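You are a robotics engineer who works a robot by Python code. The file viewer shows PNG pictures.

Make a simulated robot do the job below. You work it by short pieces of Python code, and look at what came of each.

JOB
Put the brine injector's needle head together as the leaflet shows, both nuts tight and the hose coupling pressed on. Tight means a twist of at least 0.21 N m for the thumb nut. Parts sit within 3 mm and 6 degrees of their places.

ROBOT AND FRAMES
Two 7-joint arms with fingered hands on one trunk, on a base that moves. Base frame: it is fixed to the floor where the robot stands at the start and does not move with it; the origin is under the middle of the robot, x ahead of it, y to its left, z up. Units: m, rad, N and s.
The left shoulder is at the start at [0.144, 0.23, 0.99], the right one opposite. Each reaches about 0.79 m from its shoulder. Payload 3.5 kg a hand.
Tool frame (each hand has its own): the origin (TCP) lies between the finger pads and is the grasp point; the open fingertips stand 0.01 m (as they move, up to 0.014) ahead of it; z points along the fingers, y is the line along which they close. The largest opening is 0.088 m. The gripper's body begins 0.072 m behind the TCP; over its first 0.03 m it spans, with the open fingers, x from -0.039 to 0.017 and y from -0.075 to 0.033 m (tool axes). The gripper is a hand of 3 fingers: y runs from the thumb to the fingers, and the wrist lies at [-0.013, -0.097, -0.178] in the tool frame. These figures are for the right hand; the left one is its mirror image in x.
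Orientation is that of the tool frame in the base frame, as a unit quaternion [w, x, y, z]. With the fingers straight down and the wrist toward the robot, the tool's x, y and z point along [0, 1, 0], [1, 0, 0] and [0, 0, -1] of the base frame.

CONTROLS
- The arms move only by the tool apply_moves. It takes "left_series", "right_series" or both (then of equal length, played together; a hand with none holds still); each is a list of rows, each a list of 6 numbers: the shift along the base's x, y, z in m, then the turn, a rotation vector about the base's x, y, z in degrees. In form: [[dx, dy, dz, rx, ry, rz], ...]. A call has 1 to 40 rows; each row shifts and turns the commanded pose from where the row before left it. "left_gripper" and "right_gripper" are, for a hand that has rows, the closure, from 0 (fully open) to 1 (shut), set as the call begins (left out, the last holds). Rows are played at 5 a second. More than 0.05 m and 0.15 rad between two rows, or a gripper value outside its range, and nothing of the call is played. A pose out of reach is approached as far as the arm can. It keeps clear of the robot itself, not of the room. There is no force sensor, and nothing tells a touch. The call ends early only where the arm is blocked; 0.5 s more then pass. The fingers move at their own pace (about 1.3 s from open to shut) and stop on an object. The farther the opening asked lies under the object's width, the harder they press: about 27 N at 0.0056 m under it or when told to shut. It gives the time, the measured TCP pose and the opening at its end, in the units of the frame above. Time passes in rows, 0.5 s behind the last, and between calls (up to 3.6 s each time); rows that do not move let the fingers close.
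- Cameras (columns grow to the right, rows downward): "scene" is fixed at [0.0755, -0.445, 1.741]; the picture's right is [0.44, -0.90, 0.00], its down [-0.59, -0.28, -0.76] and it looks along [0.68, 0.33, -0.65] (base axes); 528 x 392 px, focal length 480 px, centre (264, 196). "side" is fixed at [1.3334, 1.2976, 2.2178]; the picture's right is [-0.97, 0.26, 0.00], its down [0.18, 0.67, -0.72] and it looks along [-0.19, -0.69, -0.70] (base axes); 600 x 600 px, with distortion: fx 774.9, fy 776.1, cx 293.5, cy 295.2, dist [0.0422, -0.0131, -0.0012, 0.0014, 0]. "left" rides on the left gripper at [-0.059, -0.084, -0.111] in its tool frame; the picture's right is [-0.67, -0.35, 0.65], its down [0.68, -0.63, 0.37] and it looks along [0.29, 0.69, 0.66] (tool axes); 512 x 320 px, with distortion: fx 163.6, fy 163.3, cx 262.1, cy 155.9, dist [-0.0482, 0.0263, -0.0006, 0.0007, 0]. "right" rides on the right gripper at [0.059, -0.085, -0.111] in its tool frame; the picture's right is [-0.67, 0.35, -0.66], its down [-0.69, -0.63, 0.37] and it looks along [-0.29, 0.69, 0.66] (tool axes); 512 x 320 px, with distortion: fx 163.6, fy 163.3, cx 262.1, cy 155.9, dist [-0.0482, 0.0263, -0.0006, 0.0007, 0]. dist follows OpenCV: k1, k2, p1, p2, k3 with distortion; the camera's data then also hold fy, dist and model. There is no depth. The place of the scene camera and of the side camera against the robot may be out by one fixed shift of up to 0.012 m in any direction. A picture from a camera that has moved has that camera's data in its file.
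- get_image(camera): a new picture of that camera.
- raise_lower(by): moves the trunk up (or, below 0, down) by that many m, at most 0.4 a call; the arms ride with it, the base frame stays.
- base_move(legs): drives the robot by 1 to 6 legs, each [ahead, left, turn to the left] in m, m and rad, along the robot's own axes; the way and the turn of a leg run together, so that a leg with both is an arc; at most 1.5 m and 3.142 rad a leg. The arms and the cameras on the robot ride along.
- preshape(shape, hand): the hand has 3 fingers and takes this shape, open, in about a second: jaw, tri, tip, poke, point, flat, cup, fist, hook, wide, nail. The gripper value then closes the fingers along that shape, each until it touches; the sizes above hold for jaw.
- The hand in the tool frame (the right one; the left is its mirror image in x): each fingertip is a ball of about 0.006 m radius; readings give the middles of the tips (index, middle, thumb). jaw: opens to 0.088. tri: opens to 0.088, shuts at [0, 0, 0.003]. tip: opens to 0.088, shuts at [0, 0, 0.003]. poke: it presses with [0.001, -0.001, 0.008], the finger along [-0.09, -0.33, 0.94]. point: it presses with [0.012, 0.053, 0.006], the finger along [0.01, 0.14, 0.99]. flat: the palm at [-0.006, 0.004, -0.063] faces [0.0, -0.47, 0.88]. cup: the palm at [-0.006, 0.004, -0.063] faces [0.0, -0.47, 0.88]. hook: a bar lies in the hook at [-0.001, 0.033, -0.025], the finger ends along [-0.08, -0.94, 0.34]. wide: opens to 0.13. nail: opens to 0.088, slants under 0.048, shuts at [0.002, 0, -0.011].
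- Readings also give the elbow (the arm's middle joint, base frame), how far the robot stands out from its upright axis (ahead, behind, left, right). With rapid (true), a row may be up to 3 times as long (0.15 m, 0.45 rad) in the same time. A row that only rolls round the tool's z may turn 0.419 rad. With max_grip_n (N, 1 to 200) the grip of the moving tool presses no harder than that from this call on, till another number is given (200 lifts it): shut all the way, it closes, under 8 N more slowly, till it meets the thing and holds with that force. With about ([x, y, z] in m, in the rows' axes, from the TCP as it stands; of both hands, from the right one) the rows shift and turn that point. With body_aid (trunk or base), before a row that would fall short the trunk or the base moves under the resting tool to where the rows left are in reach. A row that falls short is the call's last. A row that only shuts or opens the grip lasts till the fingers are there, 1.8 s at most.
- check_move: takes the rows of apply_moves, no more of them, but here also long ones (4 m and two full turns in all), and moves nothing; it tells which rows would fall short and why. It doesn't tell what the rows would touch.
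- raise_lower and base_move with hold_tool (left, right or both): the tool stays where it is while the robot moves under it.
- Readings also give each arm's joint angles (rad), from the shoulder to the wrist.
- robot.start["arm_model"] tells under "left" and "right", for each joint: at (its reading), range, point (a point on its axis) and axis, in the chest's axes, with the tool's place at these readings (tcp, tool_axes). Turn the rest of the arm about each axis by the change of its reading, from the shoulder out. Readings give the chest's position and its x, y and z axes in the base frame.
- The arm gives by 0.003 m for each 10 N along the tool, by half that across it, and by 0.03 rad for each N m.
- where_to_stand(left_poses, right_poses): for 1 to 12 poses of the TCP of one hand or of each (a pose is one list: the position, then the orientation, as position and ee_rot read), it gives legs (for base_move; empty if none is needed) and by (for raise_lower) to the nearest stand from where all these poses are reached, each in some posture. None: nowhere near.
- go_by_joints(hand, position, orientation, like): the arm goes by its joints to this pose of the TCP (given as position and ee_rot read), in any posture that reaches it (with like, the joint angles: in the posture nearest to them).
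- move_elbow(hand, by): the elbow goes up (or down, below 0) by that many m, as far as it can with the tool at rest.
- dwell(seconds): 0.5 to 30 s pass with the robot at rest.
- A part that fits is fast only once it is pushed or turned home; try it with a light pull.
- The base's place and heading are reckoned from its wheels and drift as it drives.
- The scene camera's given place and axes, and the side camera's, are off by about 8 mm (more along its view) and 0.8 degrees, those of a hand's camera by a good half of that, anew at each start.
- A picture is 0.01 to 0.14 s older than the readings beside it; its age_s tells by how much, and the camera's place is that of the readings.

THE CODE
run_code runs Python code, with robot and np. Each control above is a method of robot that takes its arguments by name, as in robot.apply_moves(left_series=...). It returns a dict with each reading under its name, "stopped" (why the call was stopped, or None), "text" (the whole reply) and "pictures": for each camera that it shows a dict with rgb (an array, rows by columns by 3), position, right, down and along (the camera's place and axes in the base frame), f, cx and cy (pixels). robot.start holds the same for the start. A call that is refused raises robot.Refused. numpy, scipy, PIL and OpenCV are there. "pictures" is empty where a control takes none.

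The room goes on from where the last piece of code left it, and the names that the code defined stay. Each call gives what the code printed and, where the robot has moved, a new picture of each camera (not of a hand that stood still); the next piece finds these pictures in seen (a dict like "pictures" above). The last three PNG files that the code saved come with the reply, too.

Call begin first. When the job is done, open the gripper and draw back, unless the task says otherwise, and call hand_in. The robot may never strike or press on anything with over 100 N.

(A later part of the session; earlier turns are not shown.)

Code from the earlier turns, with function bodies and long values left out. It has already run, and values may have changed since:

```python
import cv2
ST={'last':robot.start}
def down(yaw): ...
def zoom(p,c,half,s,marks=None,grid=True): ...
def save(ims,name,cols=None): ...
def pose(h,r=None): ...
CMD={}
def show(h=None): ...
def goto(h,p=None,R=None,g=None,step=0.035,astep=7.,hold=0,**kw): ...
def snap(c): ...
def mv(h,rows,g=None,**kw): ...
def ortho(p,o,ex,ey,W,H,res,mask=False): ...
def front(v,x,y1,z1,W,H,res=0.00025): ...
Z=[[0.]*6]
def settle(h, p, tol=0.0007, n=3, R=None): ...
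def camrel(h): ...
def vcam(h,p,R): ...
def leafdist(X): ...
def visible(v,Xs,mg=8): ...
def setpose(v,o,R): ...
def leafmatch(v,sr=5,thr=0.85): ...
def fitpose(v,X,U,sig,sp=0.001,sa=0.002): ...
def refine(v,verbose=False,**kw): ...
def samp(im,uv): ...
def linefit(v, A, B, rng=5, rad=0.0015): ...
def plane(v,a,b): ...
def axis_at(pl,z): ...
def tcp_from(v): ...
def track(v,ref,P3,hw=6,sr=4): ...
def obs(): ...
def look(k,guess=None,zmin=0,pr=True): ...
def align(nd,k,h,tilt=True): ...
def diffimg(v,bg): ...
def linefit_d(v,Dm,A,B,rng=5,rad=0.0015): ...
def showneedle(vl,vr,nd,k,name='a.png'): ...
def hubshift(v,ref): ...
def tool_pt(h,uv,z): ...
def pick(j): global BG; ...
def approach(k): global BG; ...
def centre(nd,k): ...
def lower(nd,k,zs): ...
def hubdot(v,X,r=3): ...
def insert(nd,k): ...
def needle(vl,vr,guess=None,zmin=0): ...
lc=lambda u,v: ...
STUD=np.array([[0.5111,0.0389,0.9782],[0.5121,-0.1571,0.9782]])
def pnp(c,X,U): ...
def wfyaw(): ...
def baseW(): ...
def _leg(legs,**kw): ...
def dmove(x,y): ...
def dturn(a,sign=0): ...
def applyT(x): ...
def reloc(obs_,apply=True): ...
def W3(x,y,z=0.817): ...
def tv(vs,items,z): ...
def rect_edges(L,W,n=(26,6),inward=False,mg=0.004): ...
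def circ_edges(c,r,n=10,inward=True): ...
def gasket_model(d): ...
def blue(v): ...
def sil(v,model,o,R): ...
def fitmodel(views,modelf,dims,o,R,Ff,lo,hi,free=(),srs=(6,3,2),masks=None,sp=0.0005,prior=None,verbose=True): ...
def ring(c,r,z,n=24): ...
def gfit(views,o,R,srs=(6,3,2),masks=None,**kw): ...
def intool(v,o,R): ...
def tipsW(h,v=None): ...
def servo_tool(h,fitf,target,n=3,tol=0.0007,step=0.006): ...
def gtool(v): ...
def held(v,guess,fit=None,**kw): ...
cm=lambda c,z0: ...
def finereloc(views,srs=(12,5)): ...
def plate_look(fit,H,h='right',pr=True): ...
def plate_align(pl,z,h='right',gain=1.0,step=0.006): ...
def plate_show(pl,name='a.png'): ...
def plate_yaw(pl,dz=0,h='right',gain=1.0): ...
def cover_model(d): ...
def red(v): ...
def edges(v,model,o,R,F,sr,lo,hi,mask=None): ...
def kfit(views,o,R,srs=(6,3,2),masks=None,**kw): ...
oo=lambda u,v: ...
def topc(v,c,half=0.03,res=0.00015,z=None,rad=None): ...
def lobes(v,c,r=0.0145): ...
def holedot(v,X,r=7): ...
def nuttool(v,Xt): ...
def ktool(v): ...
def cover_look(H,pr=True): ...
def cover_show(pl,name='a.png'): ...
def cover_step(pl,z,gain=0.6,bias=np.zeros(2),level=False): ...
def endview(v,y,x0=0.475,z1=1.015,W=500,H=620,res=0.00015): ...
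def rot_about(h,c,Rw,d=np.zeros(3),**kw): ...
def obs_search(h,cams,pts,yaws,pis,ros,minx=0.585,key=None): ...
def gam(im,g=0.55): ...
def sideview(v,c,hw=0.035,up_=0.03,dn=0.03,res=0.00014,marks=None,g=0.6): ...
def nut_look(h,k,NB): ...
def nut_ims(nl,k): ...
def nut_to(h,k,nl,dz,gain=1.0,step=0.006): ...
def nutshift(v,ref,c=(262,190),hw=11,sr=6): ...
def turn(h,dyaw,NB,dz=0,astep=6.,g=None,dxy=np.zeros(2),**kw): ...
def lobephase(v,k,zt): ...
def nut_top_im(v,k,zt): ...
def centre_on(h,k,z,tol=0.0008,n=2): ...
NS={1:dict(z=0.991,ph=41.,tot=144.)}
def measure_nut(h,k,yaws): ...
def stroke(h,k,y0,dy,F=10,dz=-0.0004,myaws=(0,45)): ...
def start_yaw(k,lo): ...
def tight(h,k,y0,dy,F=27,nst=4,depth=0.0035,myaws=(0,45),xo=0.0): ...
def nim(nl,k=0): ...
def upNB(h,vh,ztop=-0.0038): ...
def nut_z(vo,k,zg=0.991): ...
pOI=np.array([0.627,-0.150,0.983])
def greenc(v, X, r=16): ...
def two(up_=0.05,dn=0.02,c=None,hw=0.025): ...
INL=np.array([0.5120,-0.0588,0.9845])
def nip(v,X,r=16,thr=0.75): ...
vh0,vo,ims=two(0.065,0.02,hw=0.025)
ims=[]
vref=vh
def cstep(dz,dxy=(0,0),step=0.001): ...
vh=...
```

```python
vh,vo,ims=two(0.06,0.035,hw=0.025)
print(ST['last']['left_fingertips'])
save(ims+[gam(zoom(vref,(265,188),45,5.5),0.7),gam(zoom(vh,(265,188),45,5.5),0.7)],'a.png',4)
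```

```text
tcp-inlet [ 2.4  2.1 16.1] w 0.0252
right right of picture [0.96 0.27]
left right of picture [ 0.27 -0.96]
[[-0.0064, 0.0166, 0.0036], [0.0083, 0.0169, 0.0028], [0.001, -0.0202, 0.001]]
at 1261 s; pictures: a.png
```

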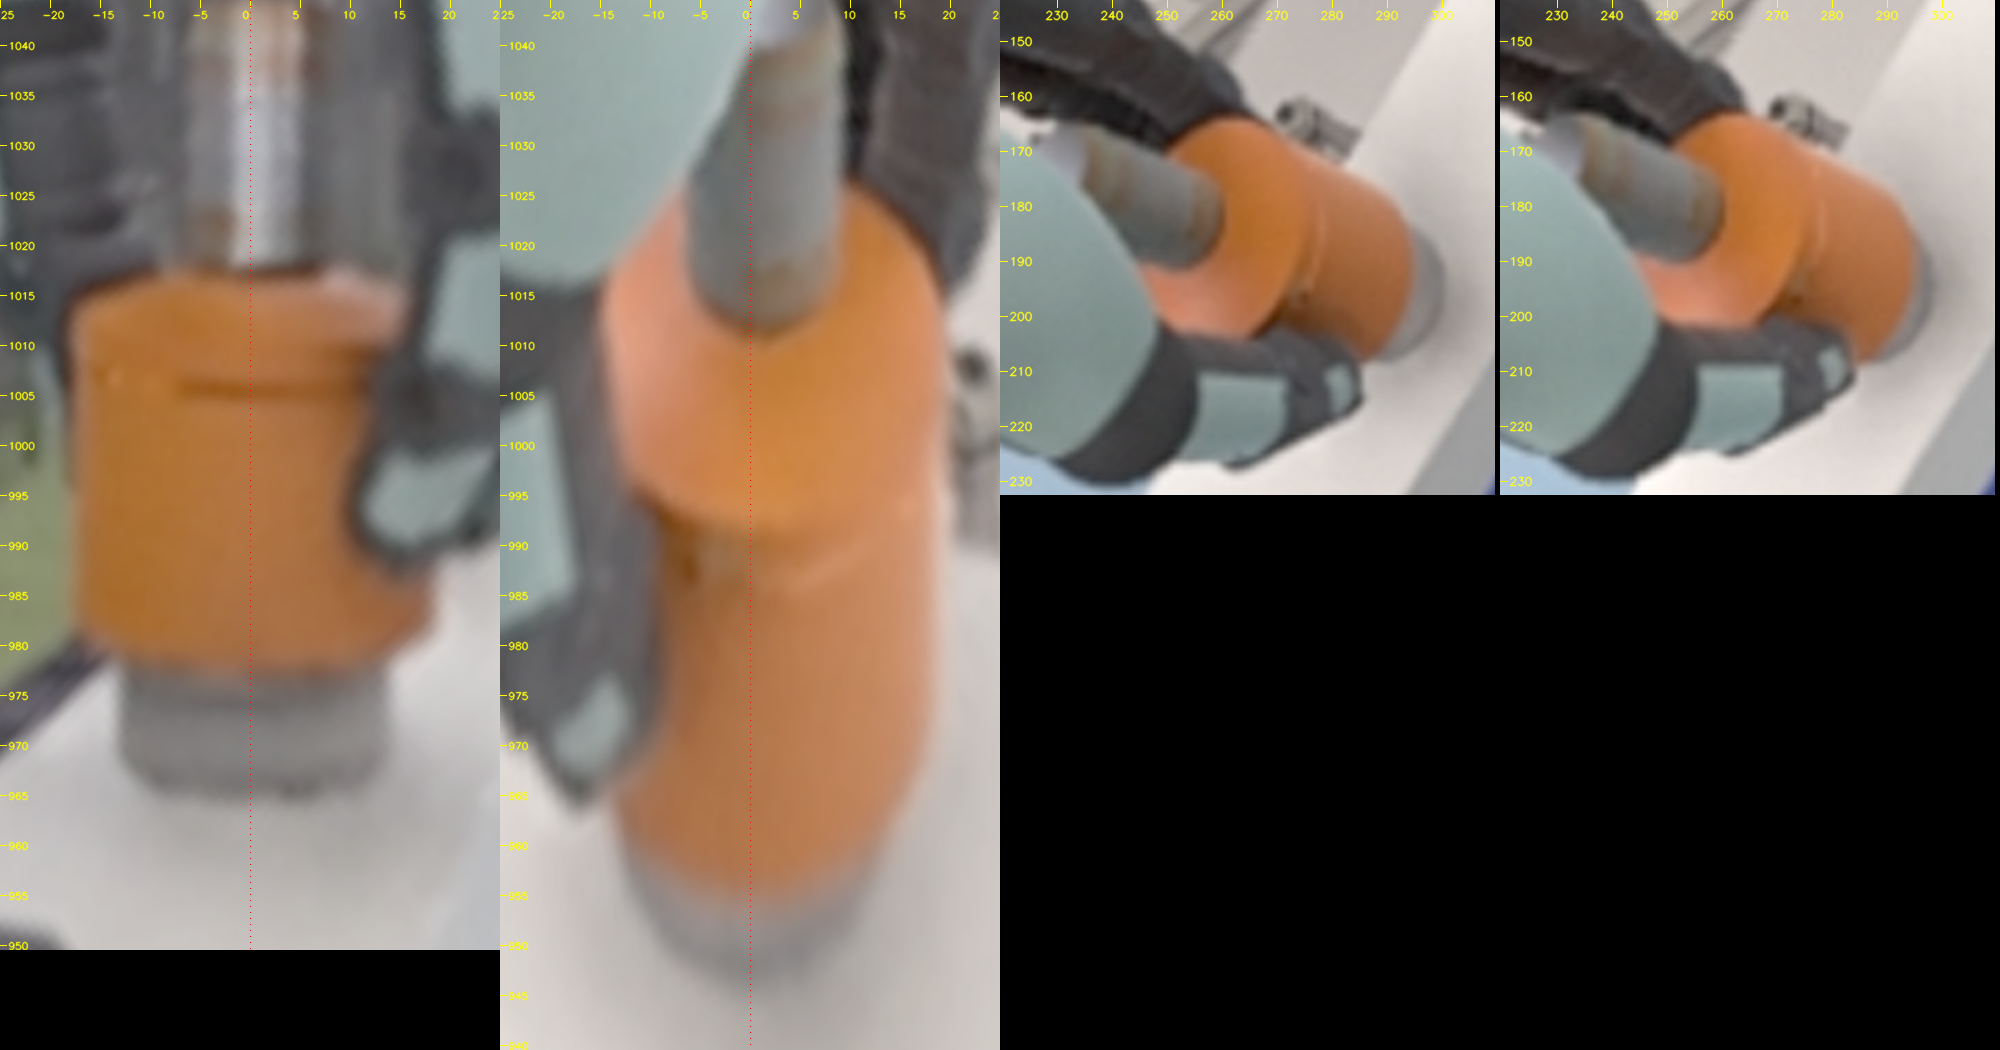

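```python
ims=[]; vref=vh
for i in range(4):
    vh,vo,P,s=cstep(-0.0025,(-0.0003,0.0008) if i==0 else (0,0)); ims.append(sideview(vo,INL,0.025,0.05,0.025,0.0001))
    if s is None or np.hypot(s[0],s[1])>2.0 or P[2]-CMD['left'][0][2]>0.0025: break
save(ims,'a.png',4)
```

```text
cmd z 13.5 tcp-inlet [ 2.6  2.8 13.2] enc-cmd [-0.1 -1.  -0.4] w 0.0245 shift [-0.33  0.05  0.98]
cmd z 11.0 tcp-inlet [ 2.9  3.2 11.3] enc-cmd [ 1.1 -1.1 -0.6] w 0.0244 shift [-0.64  0.79  0.96]
cmd z 8.5 tcp-inlet [2.7 3.  7.9] enc-cmd [-0.4 -0.3  0.2] w 0.0244 shift [0.11 0.36 0.97]
cmd z 6.0 tcp-inlet [2.4 3.9 6.3] enc-cmd [-0.4  0.9  0.1] w 0.0249 shift [ 5.03 -1.08  0.92]
at 1265 s; pictures: scene, left, side, a.png
```

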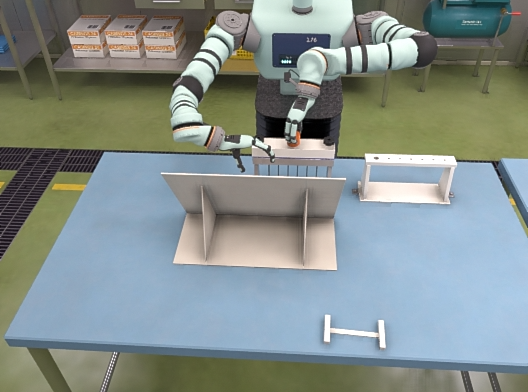

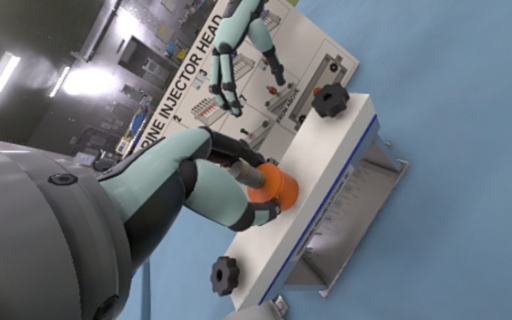

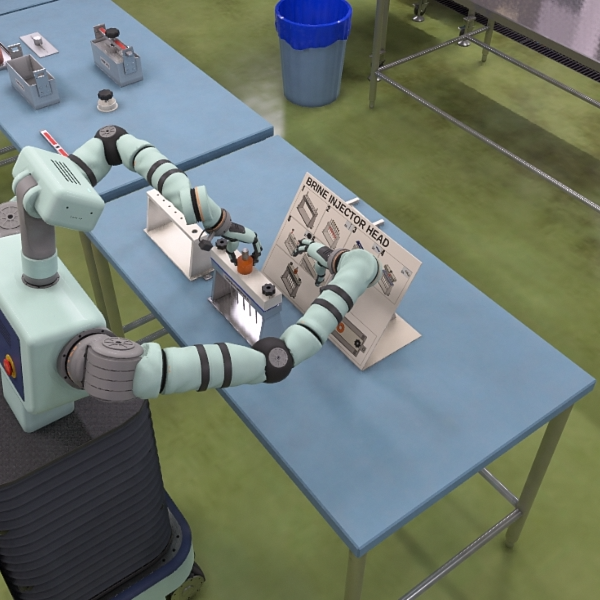

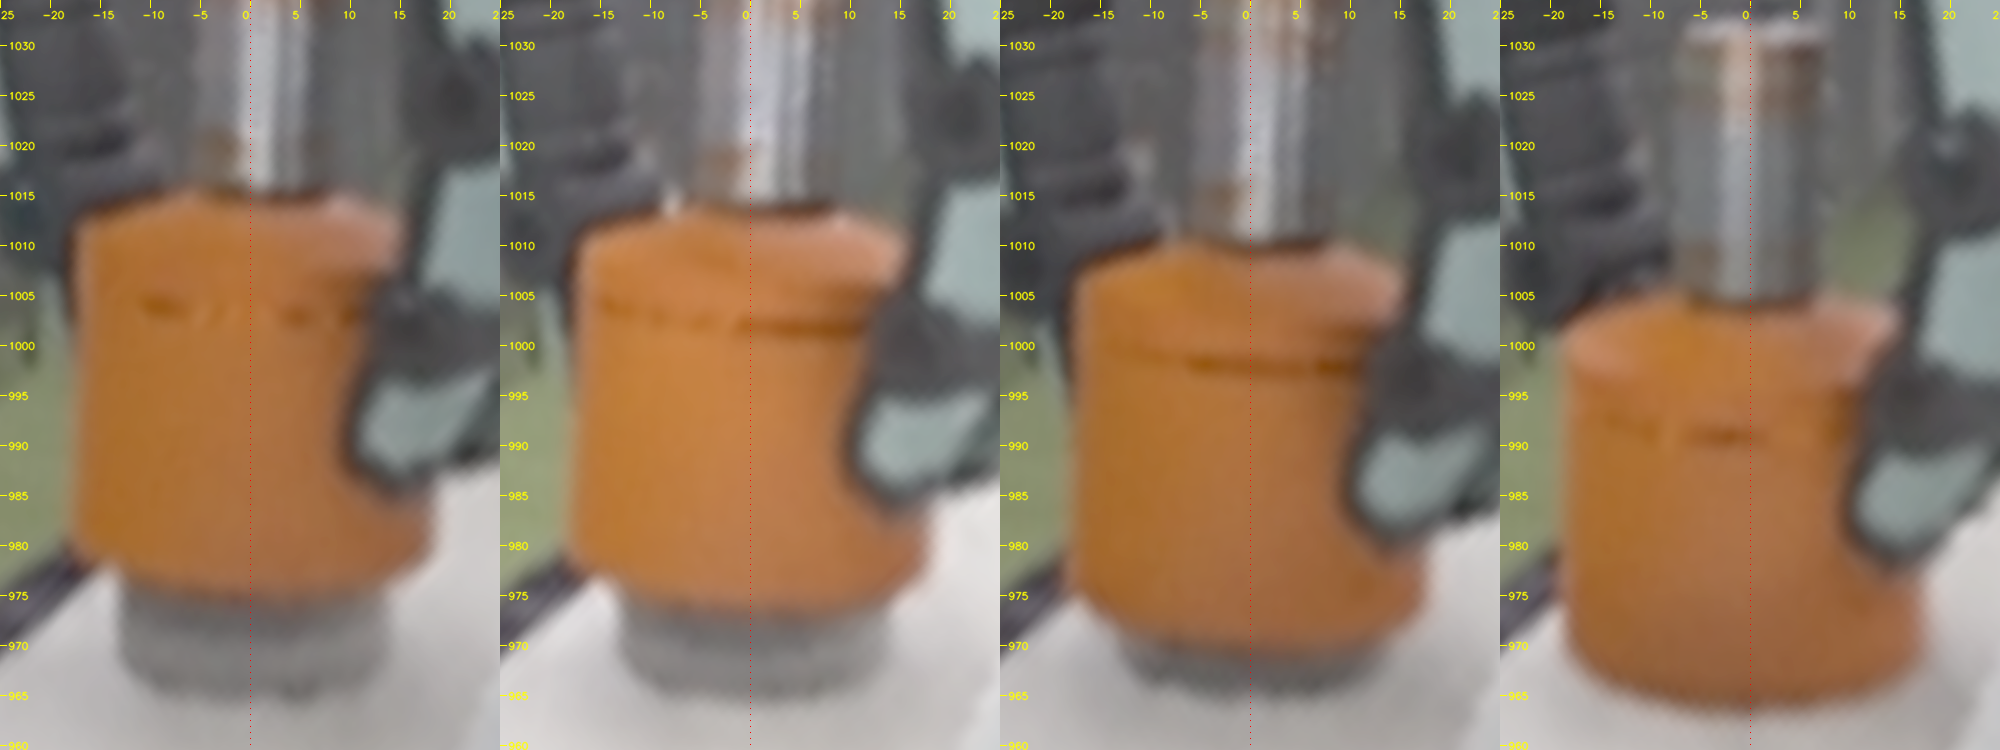

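```python
def cz(vo):
    # top and bottom of the orange body along the inlet's axis in the side view
    d=INL-vo['position']; d[2]=0; d/=np.linalg.norm(d); ri=np.array([d[1],-d[0],0]); o=np.r_[INL[:2],1.03]-ri*0.005
    im=ortho(vo,o,ri,[0,0,-1],80,800,0.0001).astype(np.float32).mean(1); s=(im[:,0]-im[:,2])/(im.sum(1)/3+5); h=np.where(s>0.5*np.median(s[400:550]))[0]
    return round((1.03-h[0]*1e-4)*1000,1),round((1.03-h[-1]*1e-4)*1000,1)
def clog(tag):
    vh=refine(snap('left')); vo=refine(snap('right')); P,R=tcp_from(vh)
    print(tag,'cmd z %.1f tcp-inlet'%((CMD['left'][0][2]-INL[2])*1000),np.round((P-INL)*1000,1),'enc-cmd',np.round((pose('left')[0]-CMD['left'][0])*1000,1),'w',ST['last']['left_width'],'body z',cz(vo))
    return vh,vo,P,sideview(vo,INL,0.025,0.05,0.025,0.0001)
ims=[]
mv('left',Z,0.3); mv('left',Z); vh,vo,P,im=clog('open'); ims.append(im); ims.append(sideview(vh,INL,0.025,0.06,0.04,0.000125))
goto('left',CMD['left'][0]+(INL+[0,0,0.004]-P),step=0.003,hold=2); vh,vo,P,im=clog('centred'); ims.append(im)
save(ims,'a.png',4)
```

```text
open cmd z 6.0 tcp-inlet [2.1 2.8 5.9] enc-cmd [-1.8 -1.6 -0.2] w 0.0611 body z (np.float64(1003.7), np.float64(963.5))
centred cmd z 4.1 tcp-inlet [-0.3  0.4  3. ] enc-cmd [-1.  -1.9  0.1] w 0.0611 body z (np.float64(1003.6), np.float64(963.5))
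at 1268 s; pictures: scene, left, side, a.png
```

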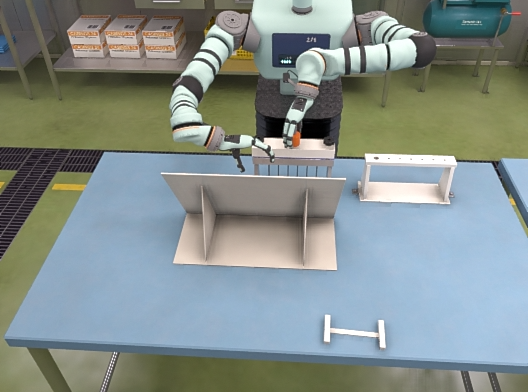

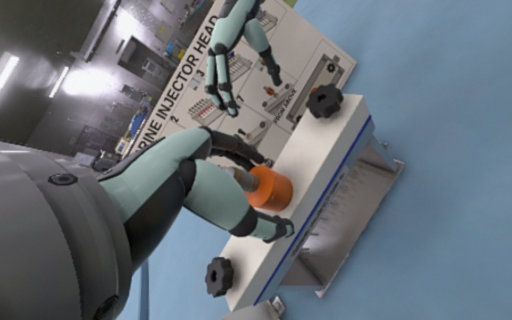

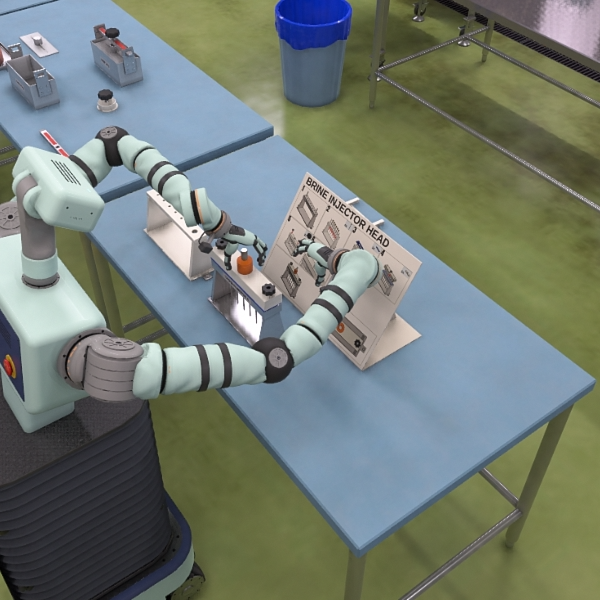

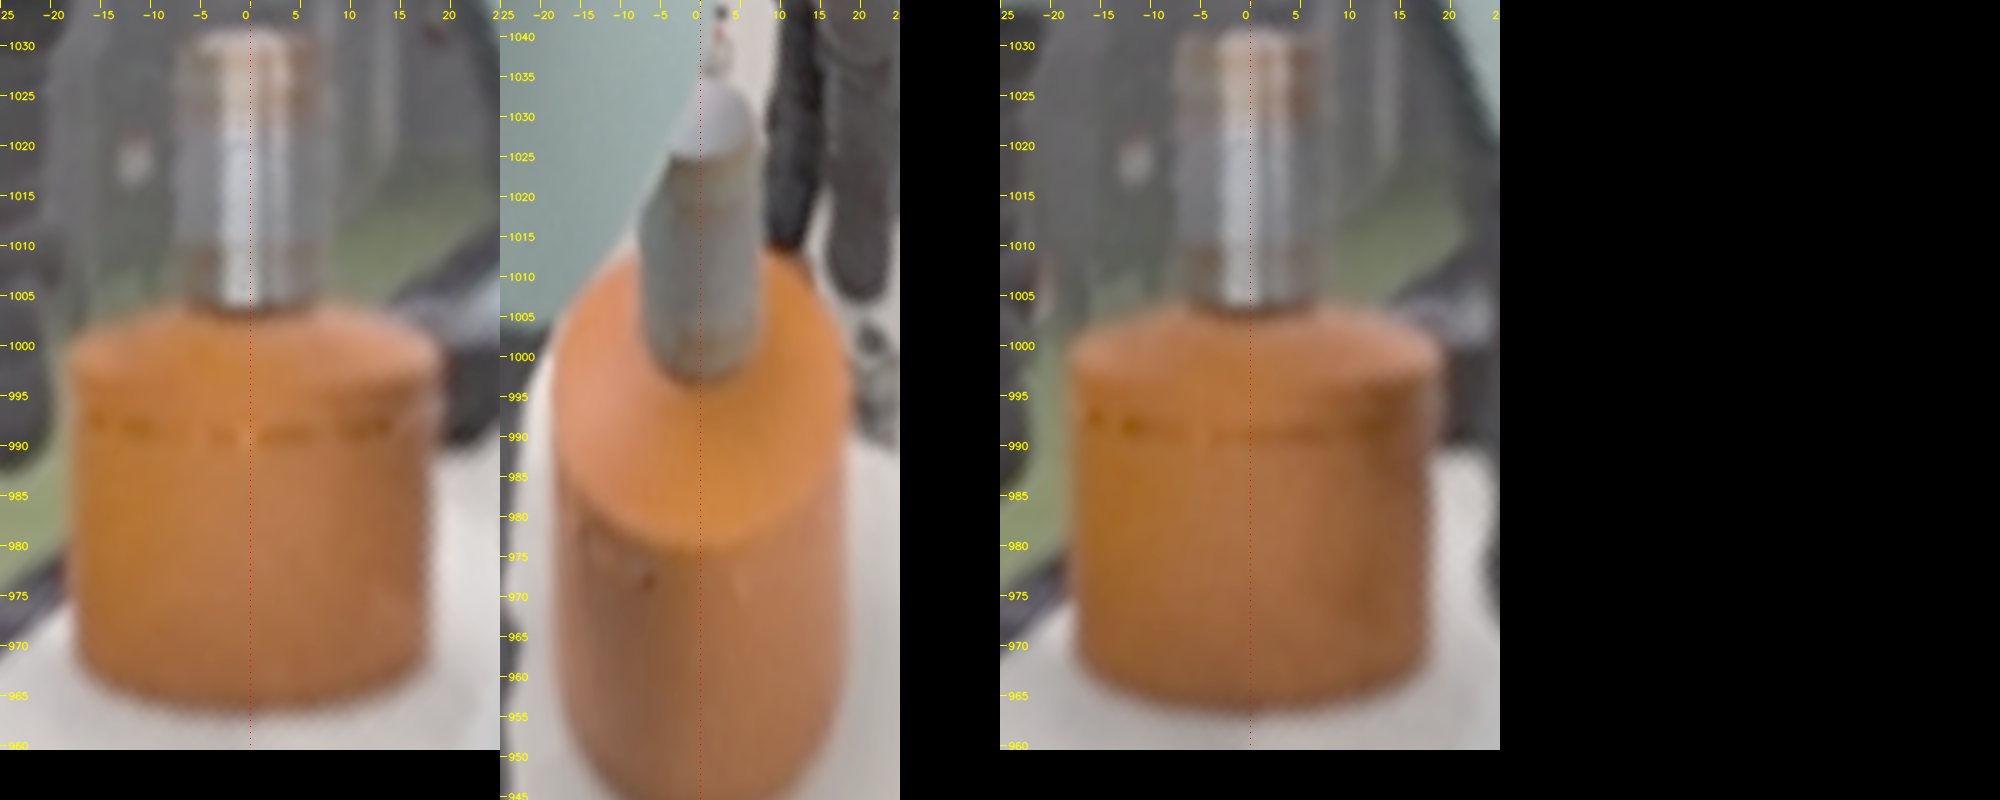

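```python
ims=[]
mv('left',Z,1.0,max_grip_n=20); mv('left',Z); vh,vo,P,im=clog('shut'); ims.append(im)
goto('left',CMD['left'][0]+[0,0,-0.004],step=0.001,hold=1); vh,vo,P,im=clog('press4')
goto('left',CMD['left'][0]+[0,0,-0.003],step=0.001,hold=2); vh,vo,P,im=clog('press7'); ims.append(im)
mv('left',Z,0.3); mv('left',Z); vh,vo,P,im=clog('open')
goto('left',CMD['left'][0]+(INL+[0,0,0.002]-P),step=0.003,hold=2); vh,vo,P,im=clog('centred'); ims.append(im)
save(ims,'a.png',4)
```

```text
shut cmd z 4.1 tcp-inlet [-0.1  0.1  2.9] enc-cmd [-0.8 -2.2  0. ] w 0.0279 body z (np.float64(1003.6), np.float64(963.6))
press4 cmd z 0.1 tcp-inlet [-0.   0.   2.6] enc-cmd [-1.5 -1.3  1.1] w 0.0278 body z (np.float64(1003.5), np.float64(963.4))
press7 cmd z -2.9 tcp-inlet [-0.2 -0.2  2.1] enc-cmd [-1.9 -0.6  4.3] w 0.0278 body z (np.float64(1004.1), np.float64(963.6))
open cmd z -2.9 tcp-inlet [ 0.7  0.6 -3.7] enc-cmd [-0.7 -0.6 -0.2] w 0.063 body z (np.float64(1004.0), np.float64(963.7))
centred cmd z 2.7 tcp-inlet [-0.8 -0.2  3. ] enc-cmd [-2.  -0.2  0.8] w 0.063 body z (np.float64(1003.9), np.float64(963.7))
at 1275 s; pictures: scene, side, a.png
```

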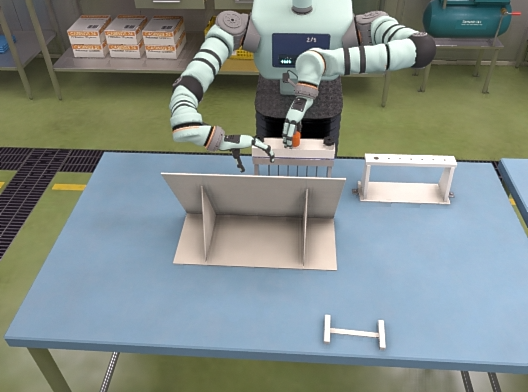

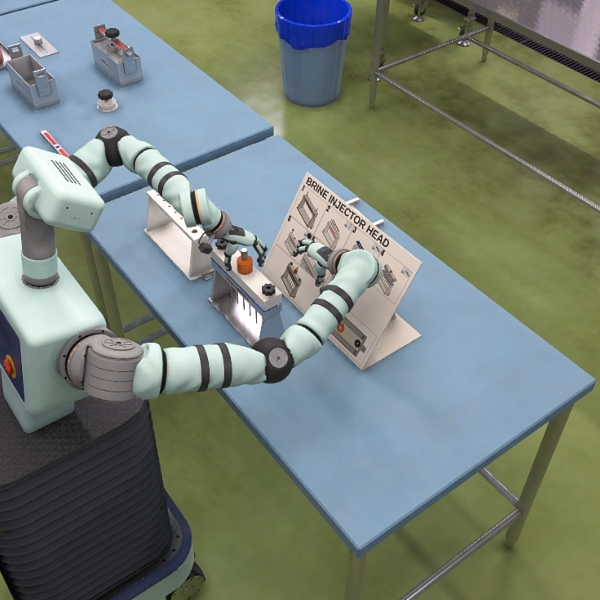

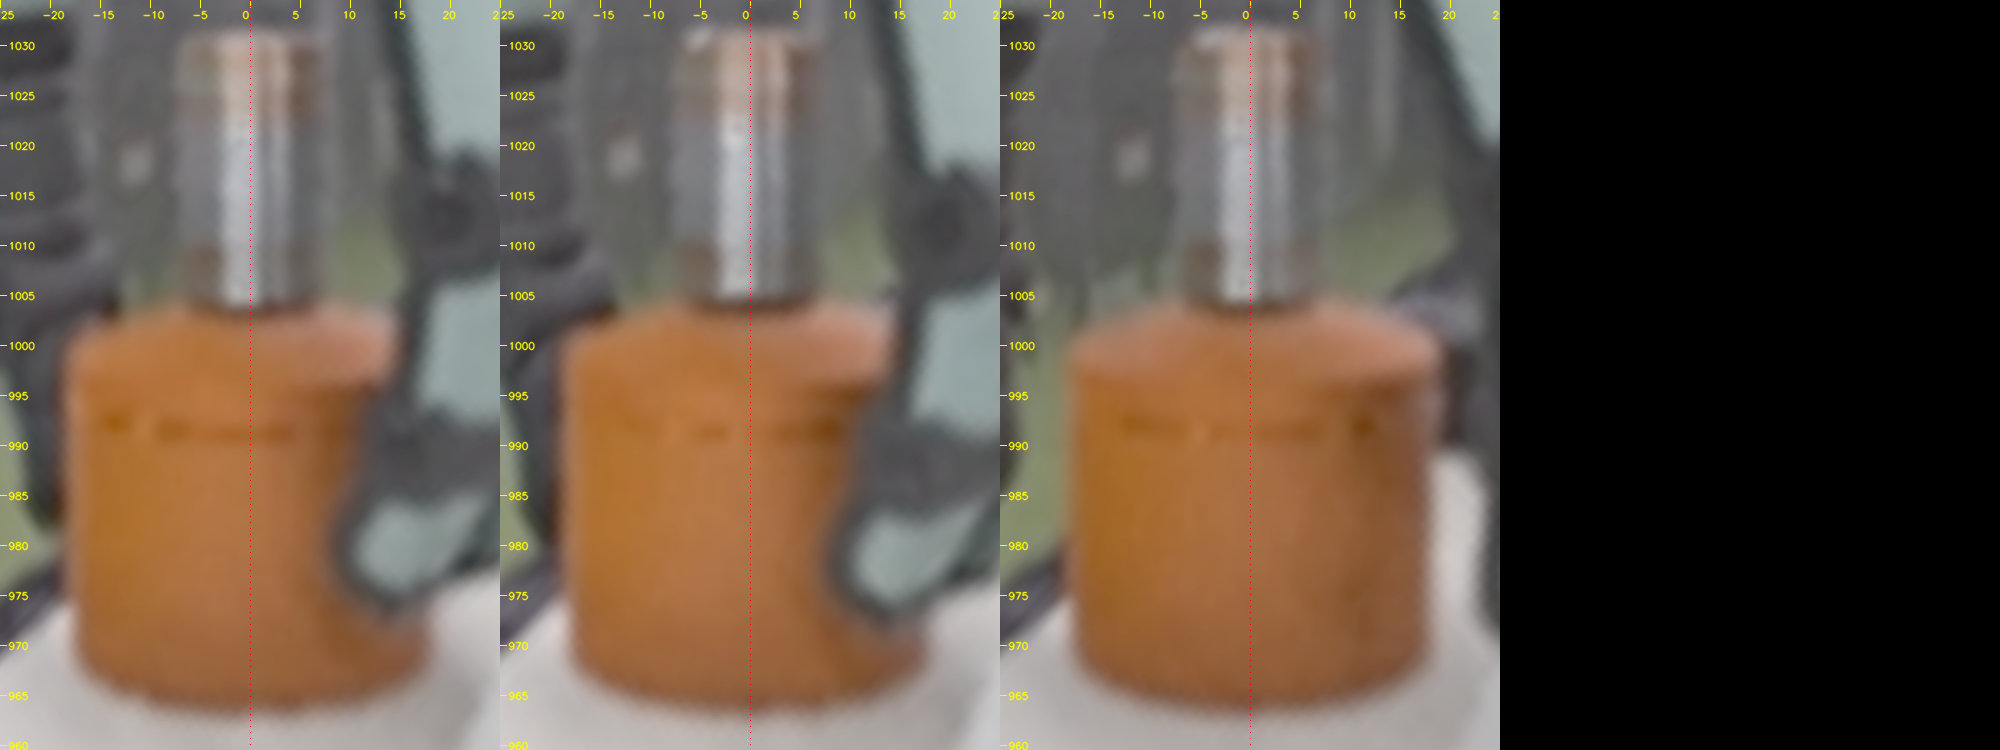

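```python
ims=[]
mv('left',Z,1.0,max_grip_n=10); mv('left',Z); vh,vo,P0,im=clog('shut'); ims.append(im); z0=cz(vo)
for i in range(2):
    goto('left',CMD['left'][0]+[0,0,0.0013],step=0.0013,hold=1); vh,vo,P,im=clog('pull'); ims.append(im)
    if cz(vo)[1]-z0[1]>0.8: break
goto('left',CMD['left'][0]+[0,0,-0.0013*(i+1)],step=0.0013,hold=1); vh,vo,P,im=clog('back'); ims.append(im)
save(ims,'a.png',4)
```

```text
shut cmd z 2.7 tcp-inlet [-0.3 -0.5  2.7] enc-cmd [-1.5 -0.5  0.5] w 0.0293 body z (np.float64(1004.0), np.float64(963.8))
pull cmd z 4.0 tcp-inlet [-0.1 -0.6  2.6] enc-cmd [-1.2 -1.7 -1.4] w 0.0288 body z (np.float64(1004.0), np.float64(963.9))
pull cmd z 5.3 tcp-inlet [-0.2 -0.7  3.2] enc-cmd [-0.8 -1.2 -2.2] w 0.0286 body z (np.float64(1004.0), np.float64(963.9))
back cmd z 2.7 tcp-inlet [-0.3 -0.8  2.5] enc-cmd [-0.8 -1.7  0.4] w 0.0285 body z (np.float64(1003.5), np.float64(963.4))
at 1279 s; pictures: scene, left, side, a.png
```

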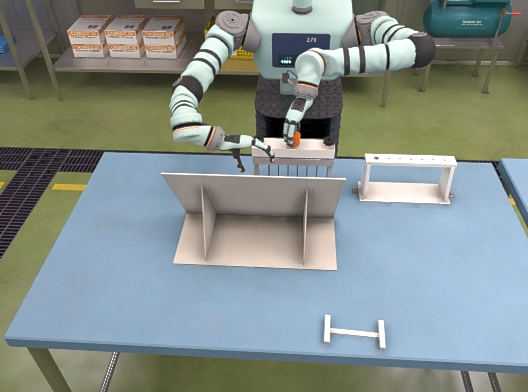

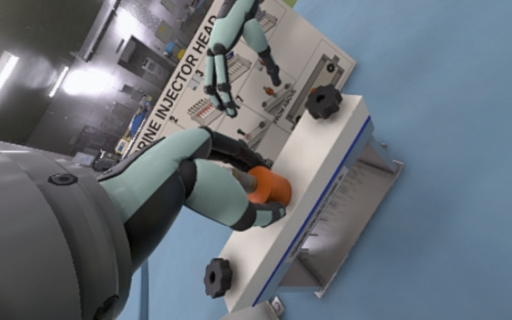

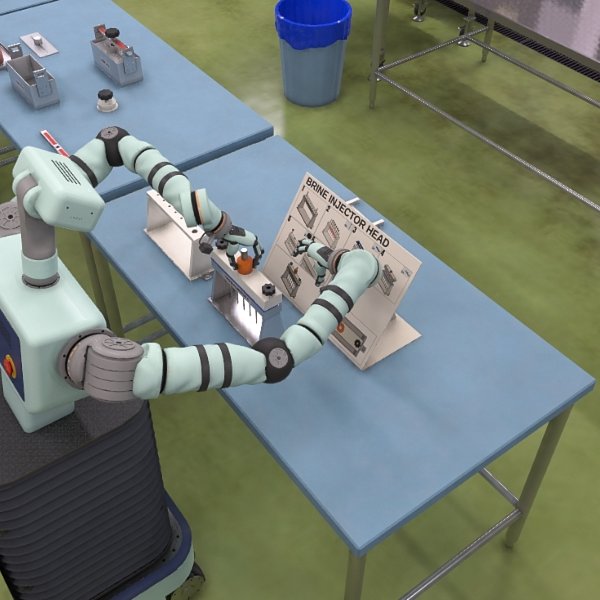

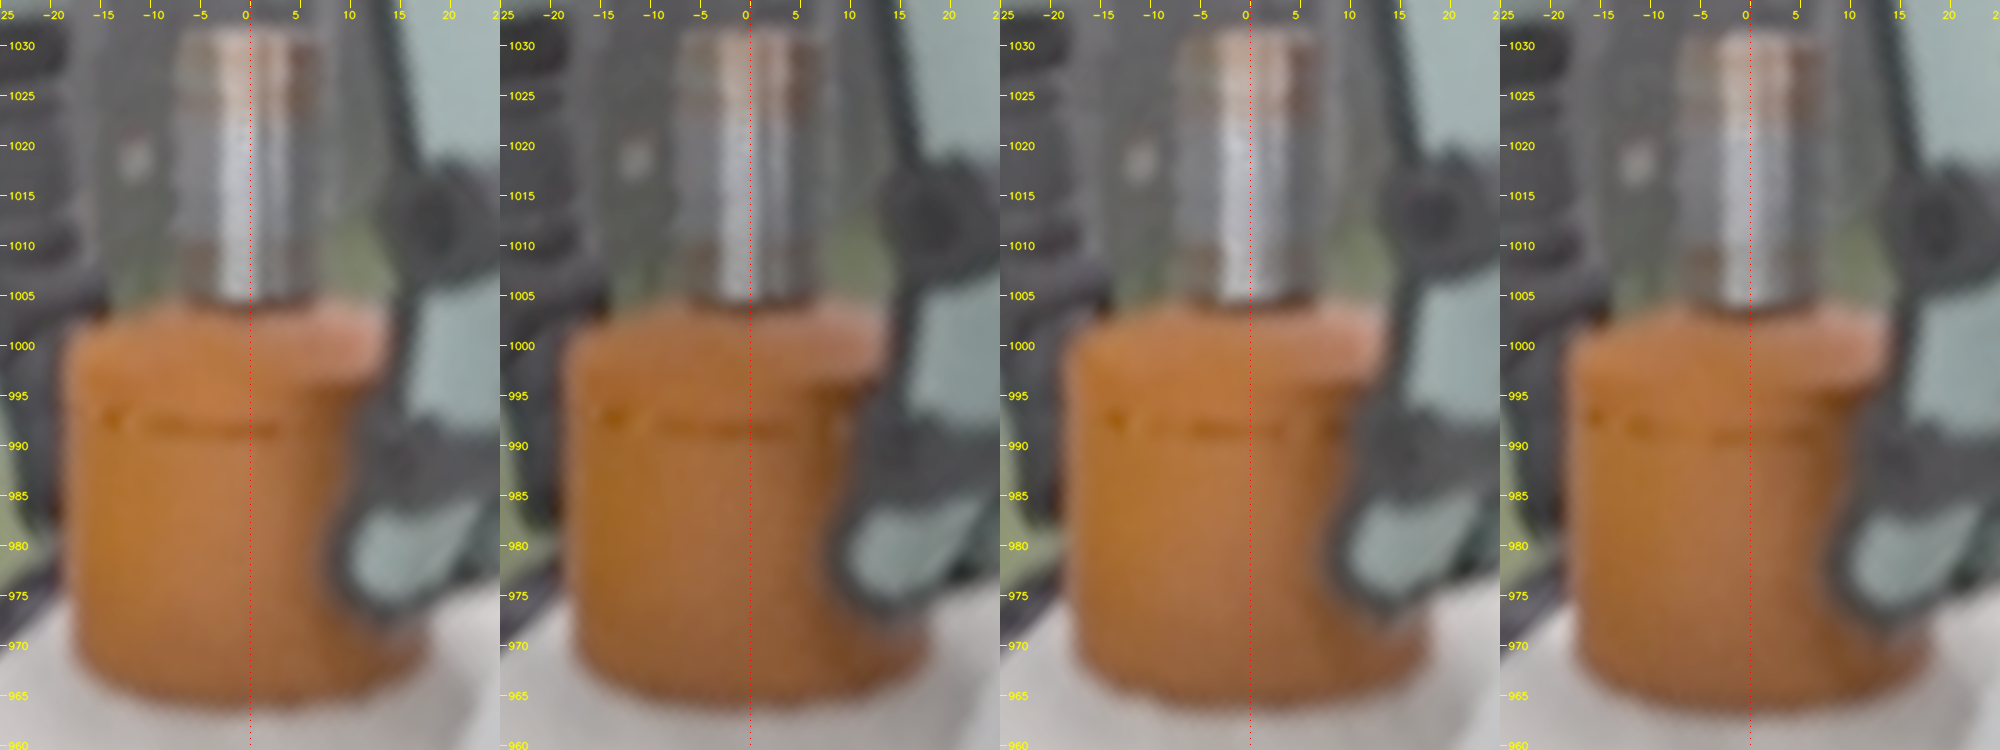

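```python
mv('left',Z,0.15); mv('left',Z)
goto('left',CMD['left'][0]+[0,0,0.075],step=0.008,hold=1)
vh=refine(snap('left'),True); vo=refine(snap('right'),True); print(cz(vo))
for k in (0,1): print(k,NS[k]['ph'],lobes(vh,np.r_[STUD[k][:2],0.986]),lobes(vo,np.r_[STUD[k][:2],0.986]))
goto('left',[0.47,0.10,1.09],down(-20),step=0.025)
goto('right',pOI+[0,0,0.10],step=0.02)
goto('right',[0.48,-0.26,1.09],down(30),step=0.025,hold=1); show('left'); show('right')
vl=refine(snap('left')); vr=refine(snap('right'))
save([cv2.resize(x['rgb'],None,fx=1.9,fy=1.9,interpolation=cv2.INTER_CUBIC) for x in (vh,vo,vl,vr)],'a.png',2)
s0=robot.start['pictures']; s1={c:robot.get_image(camera=c)['pictures'][c] for c in ('scene','side')}
save([cv2.resize(s0['scene']['rgb'],None,fx=1.8,fy=1.8,interpolation=cv2.INTER_CUBIC),cv2.resize(s1['scene']['rgb'],None,fx=1.8,fy=1.8,interpolation=cv2.INTER_CUBIC)],'b.png',2)
save([cv2.resize(s0['side']['rgb'],None,fx=1.6,fy=1.6,interpolation=cv2.INTER_CUBIC),cv2.resize(s1['side']['rgb'],None,fx=1.6,fy=1.6,interpolation=cv2.INTER_CUBIC)],'c.png',2)
```

```text
left 16 d [ 0.7796 -1.3939 -0.4332  0.7678  0.4386  1.1506] res 0.06
right 7 d [-0.6761 -0.5229  0.2939  0.0558 -0.3911 -0.1426] res 0.10
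(np.float64(1003.5), np.float64(963.4))
0 15.083861975102911 (np.float64(15.035246922707378), np.float64(11.320621417471473)) (np.float64(21.811375122554804), np.float64(0.5429810692576273))
1 38.59747917812672 (np.float64(37.985564873569835), np.float64(15.609403405602615)) (np.float64(31.791365101066166), np.float64(12.491068593099168))
left p [0.4683 0.0993 1.0901] err mm [-1.7 -0.7  0.1] z [ 0.0019  0.0007 -1.    ] yaw -19.98 w 0.0768 q [ 1.89  1.36 -1.2   2.17  1.93 -1.5   1.42] elb [0.27 0.41 1.23]
right p [ 0.4804 -0.2596  1.0906] err mm [0.4 0.4 0.6] z [ 0.0029  0.0028 -1.    ] yaw 30.17 w 0.0737 q [ 1.39  1.42 -0.66  2.06  2.06 -1.59  0.96] elb [ 0.24 -0.53  1.17]
at 1290 s; pictures: scene, right, left, side, a.png, b.png, c.png
```

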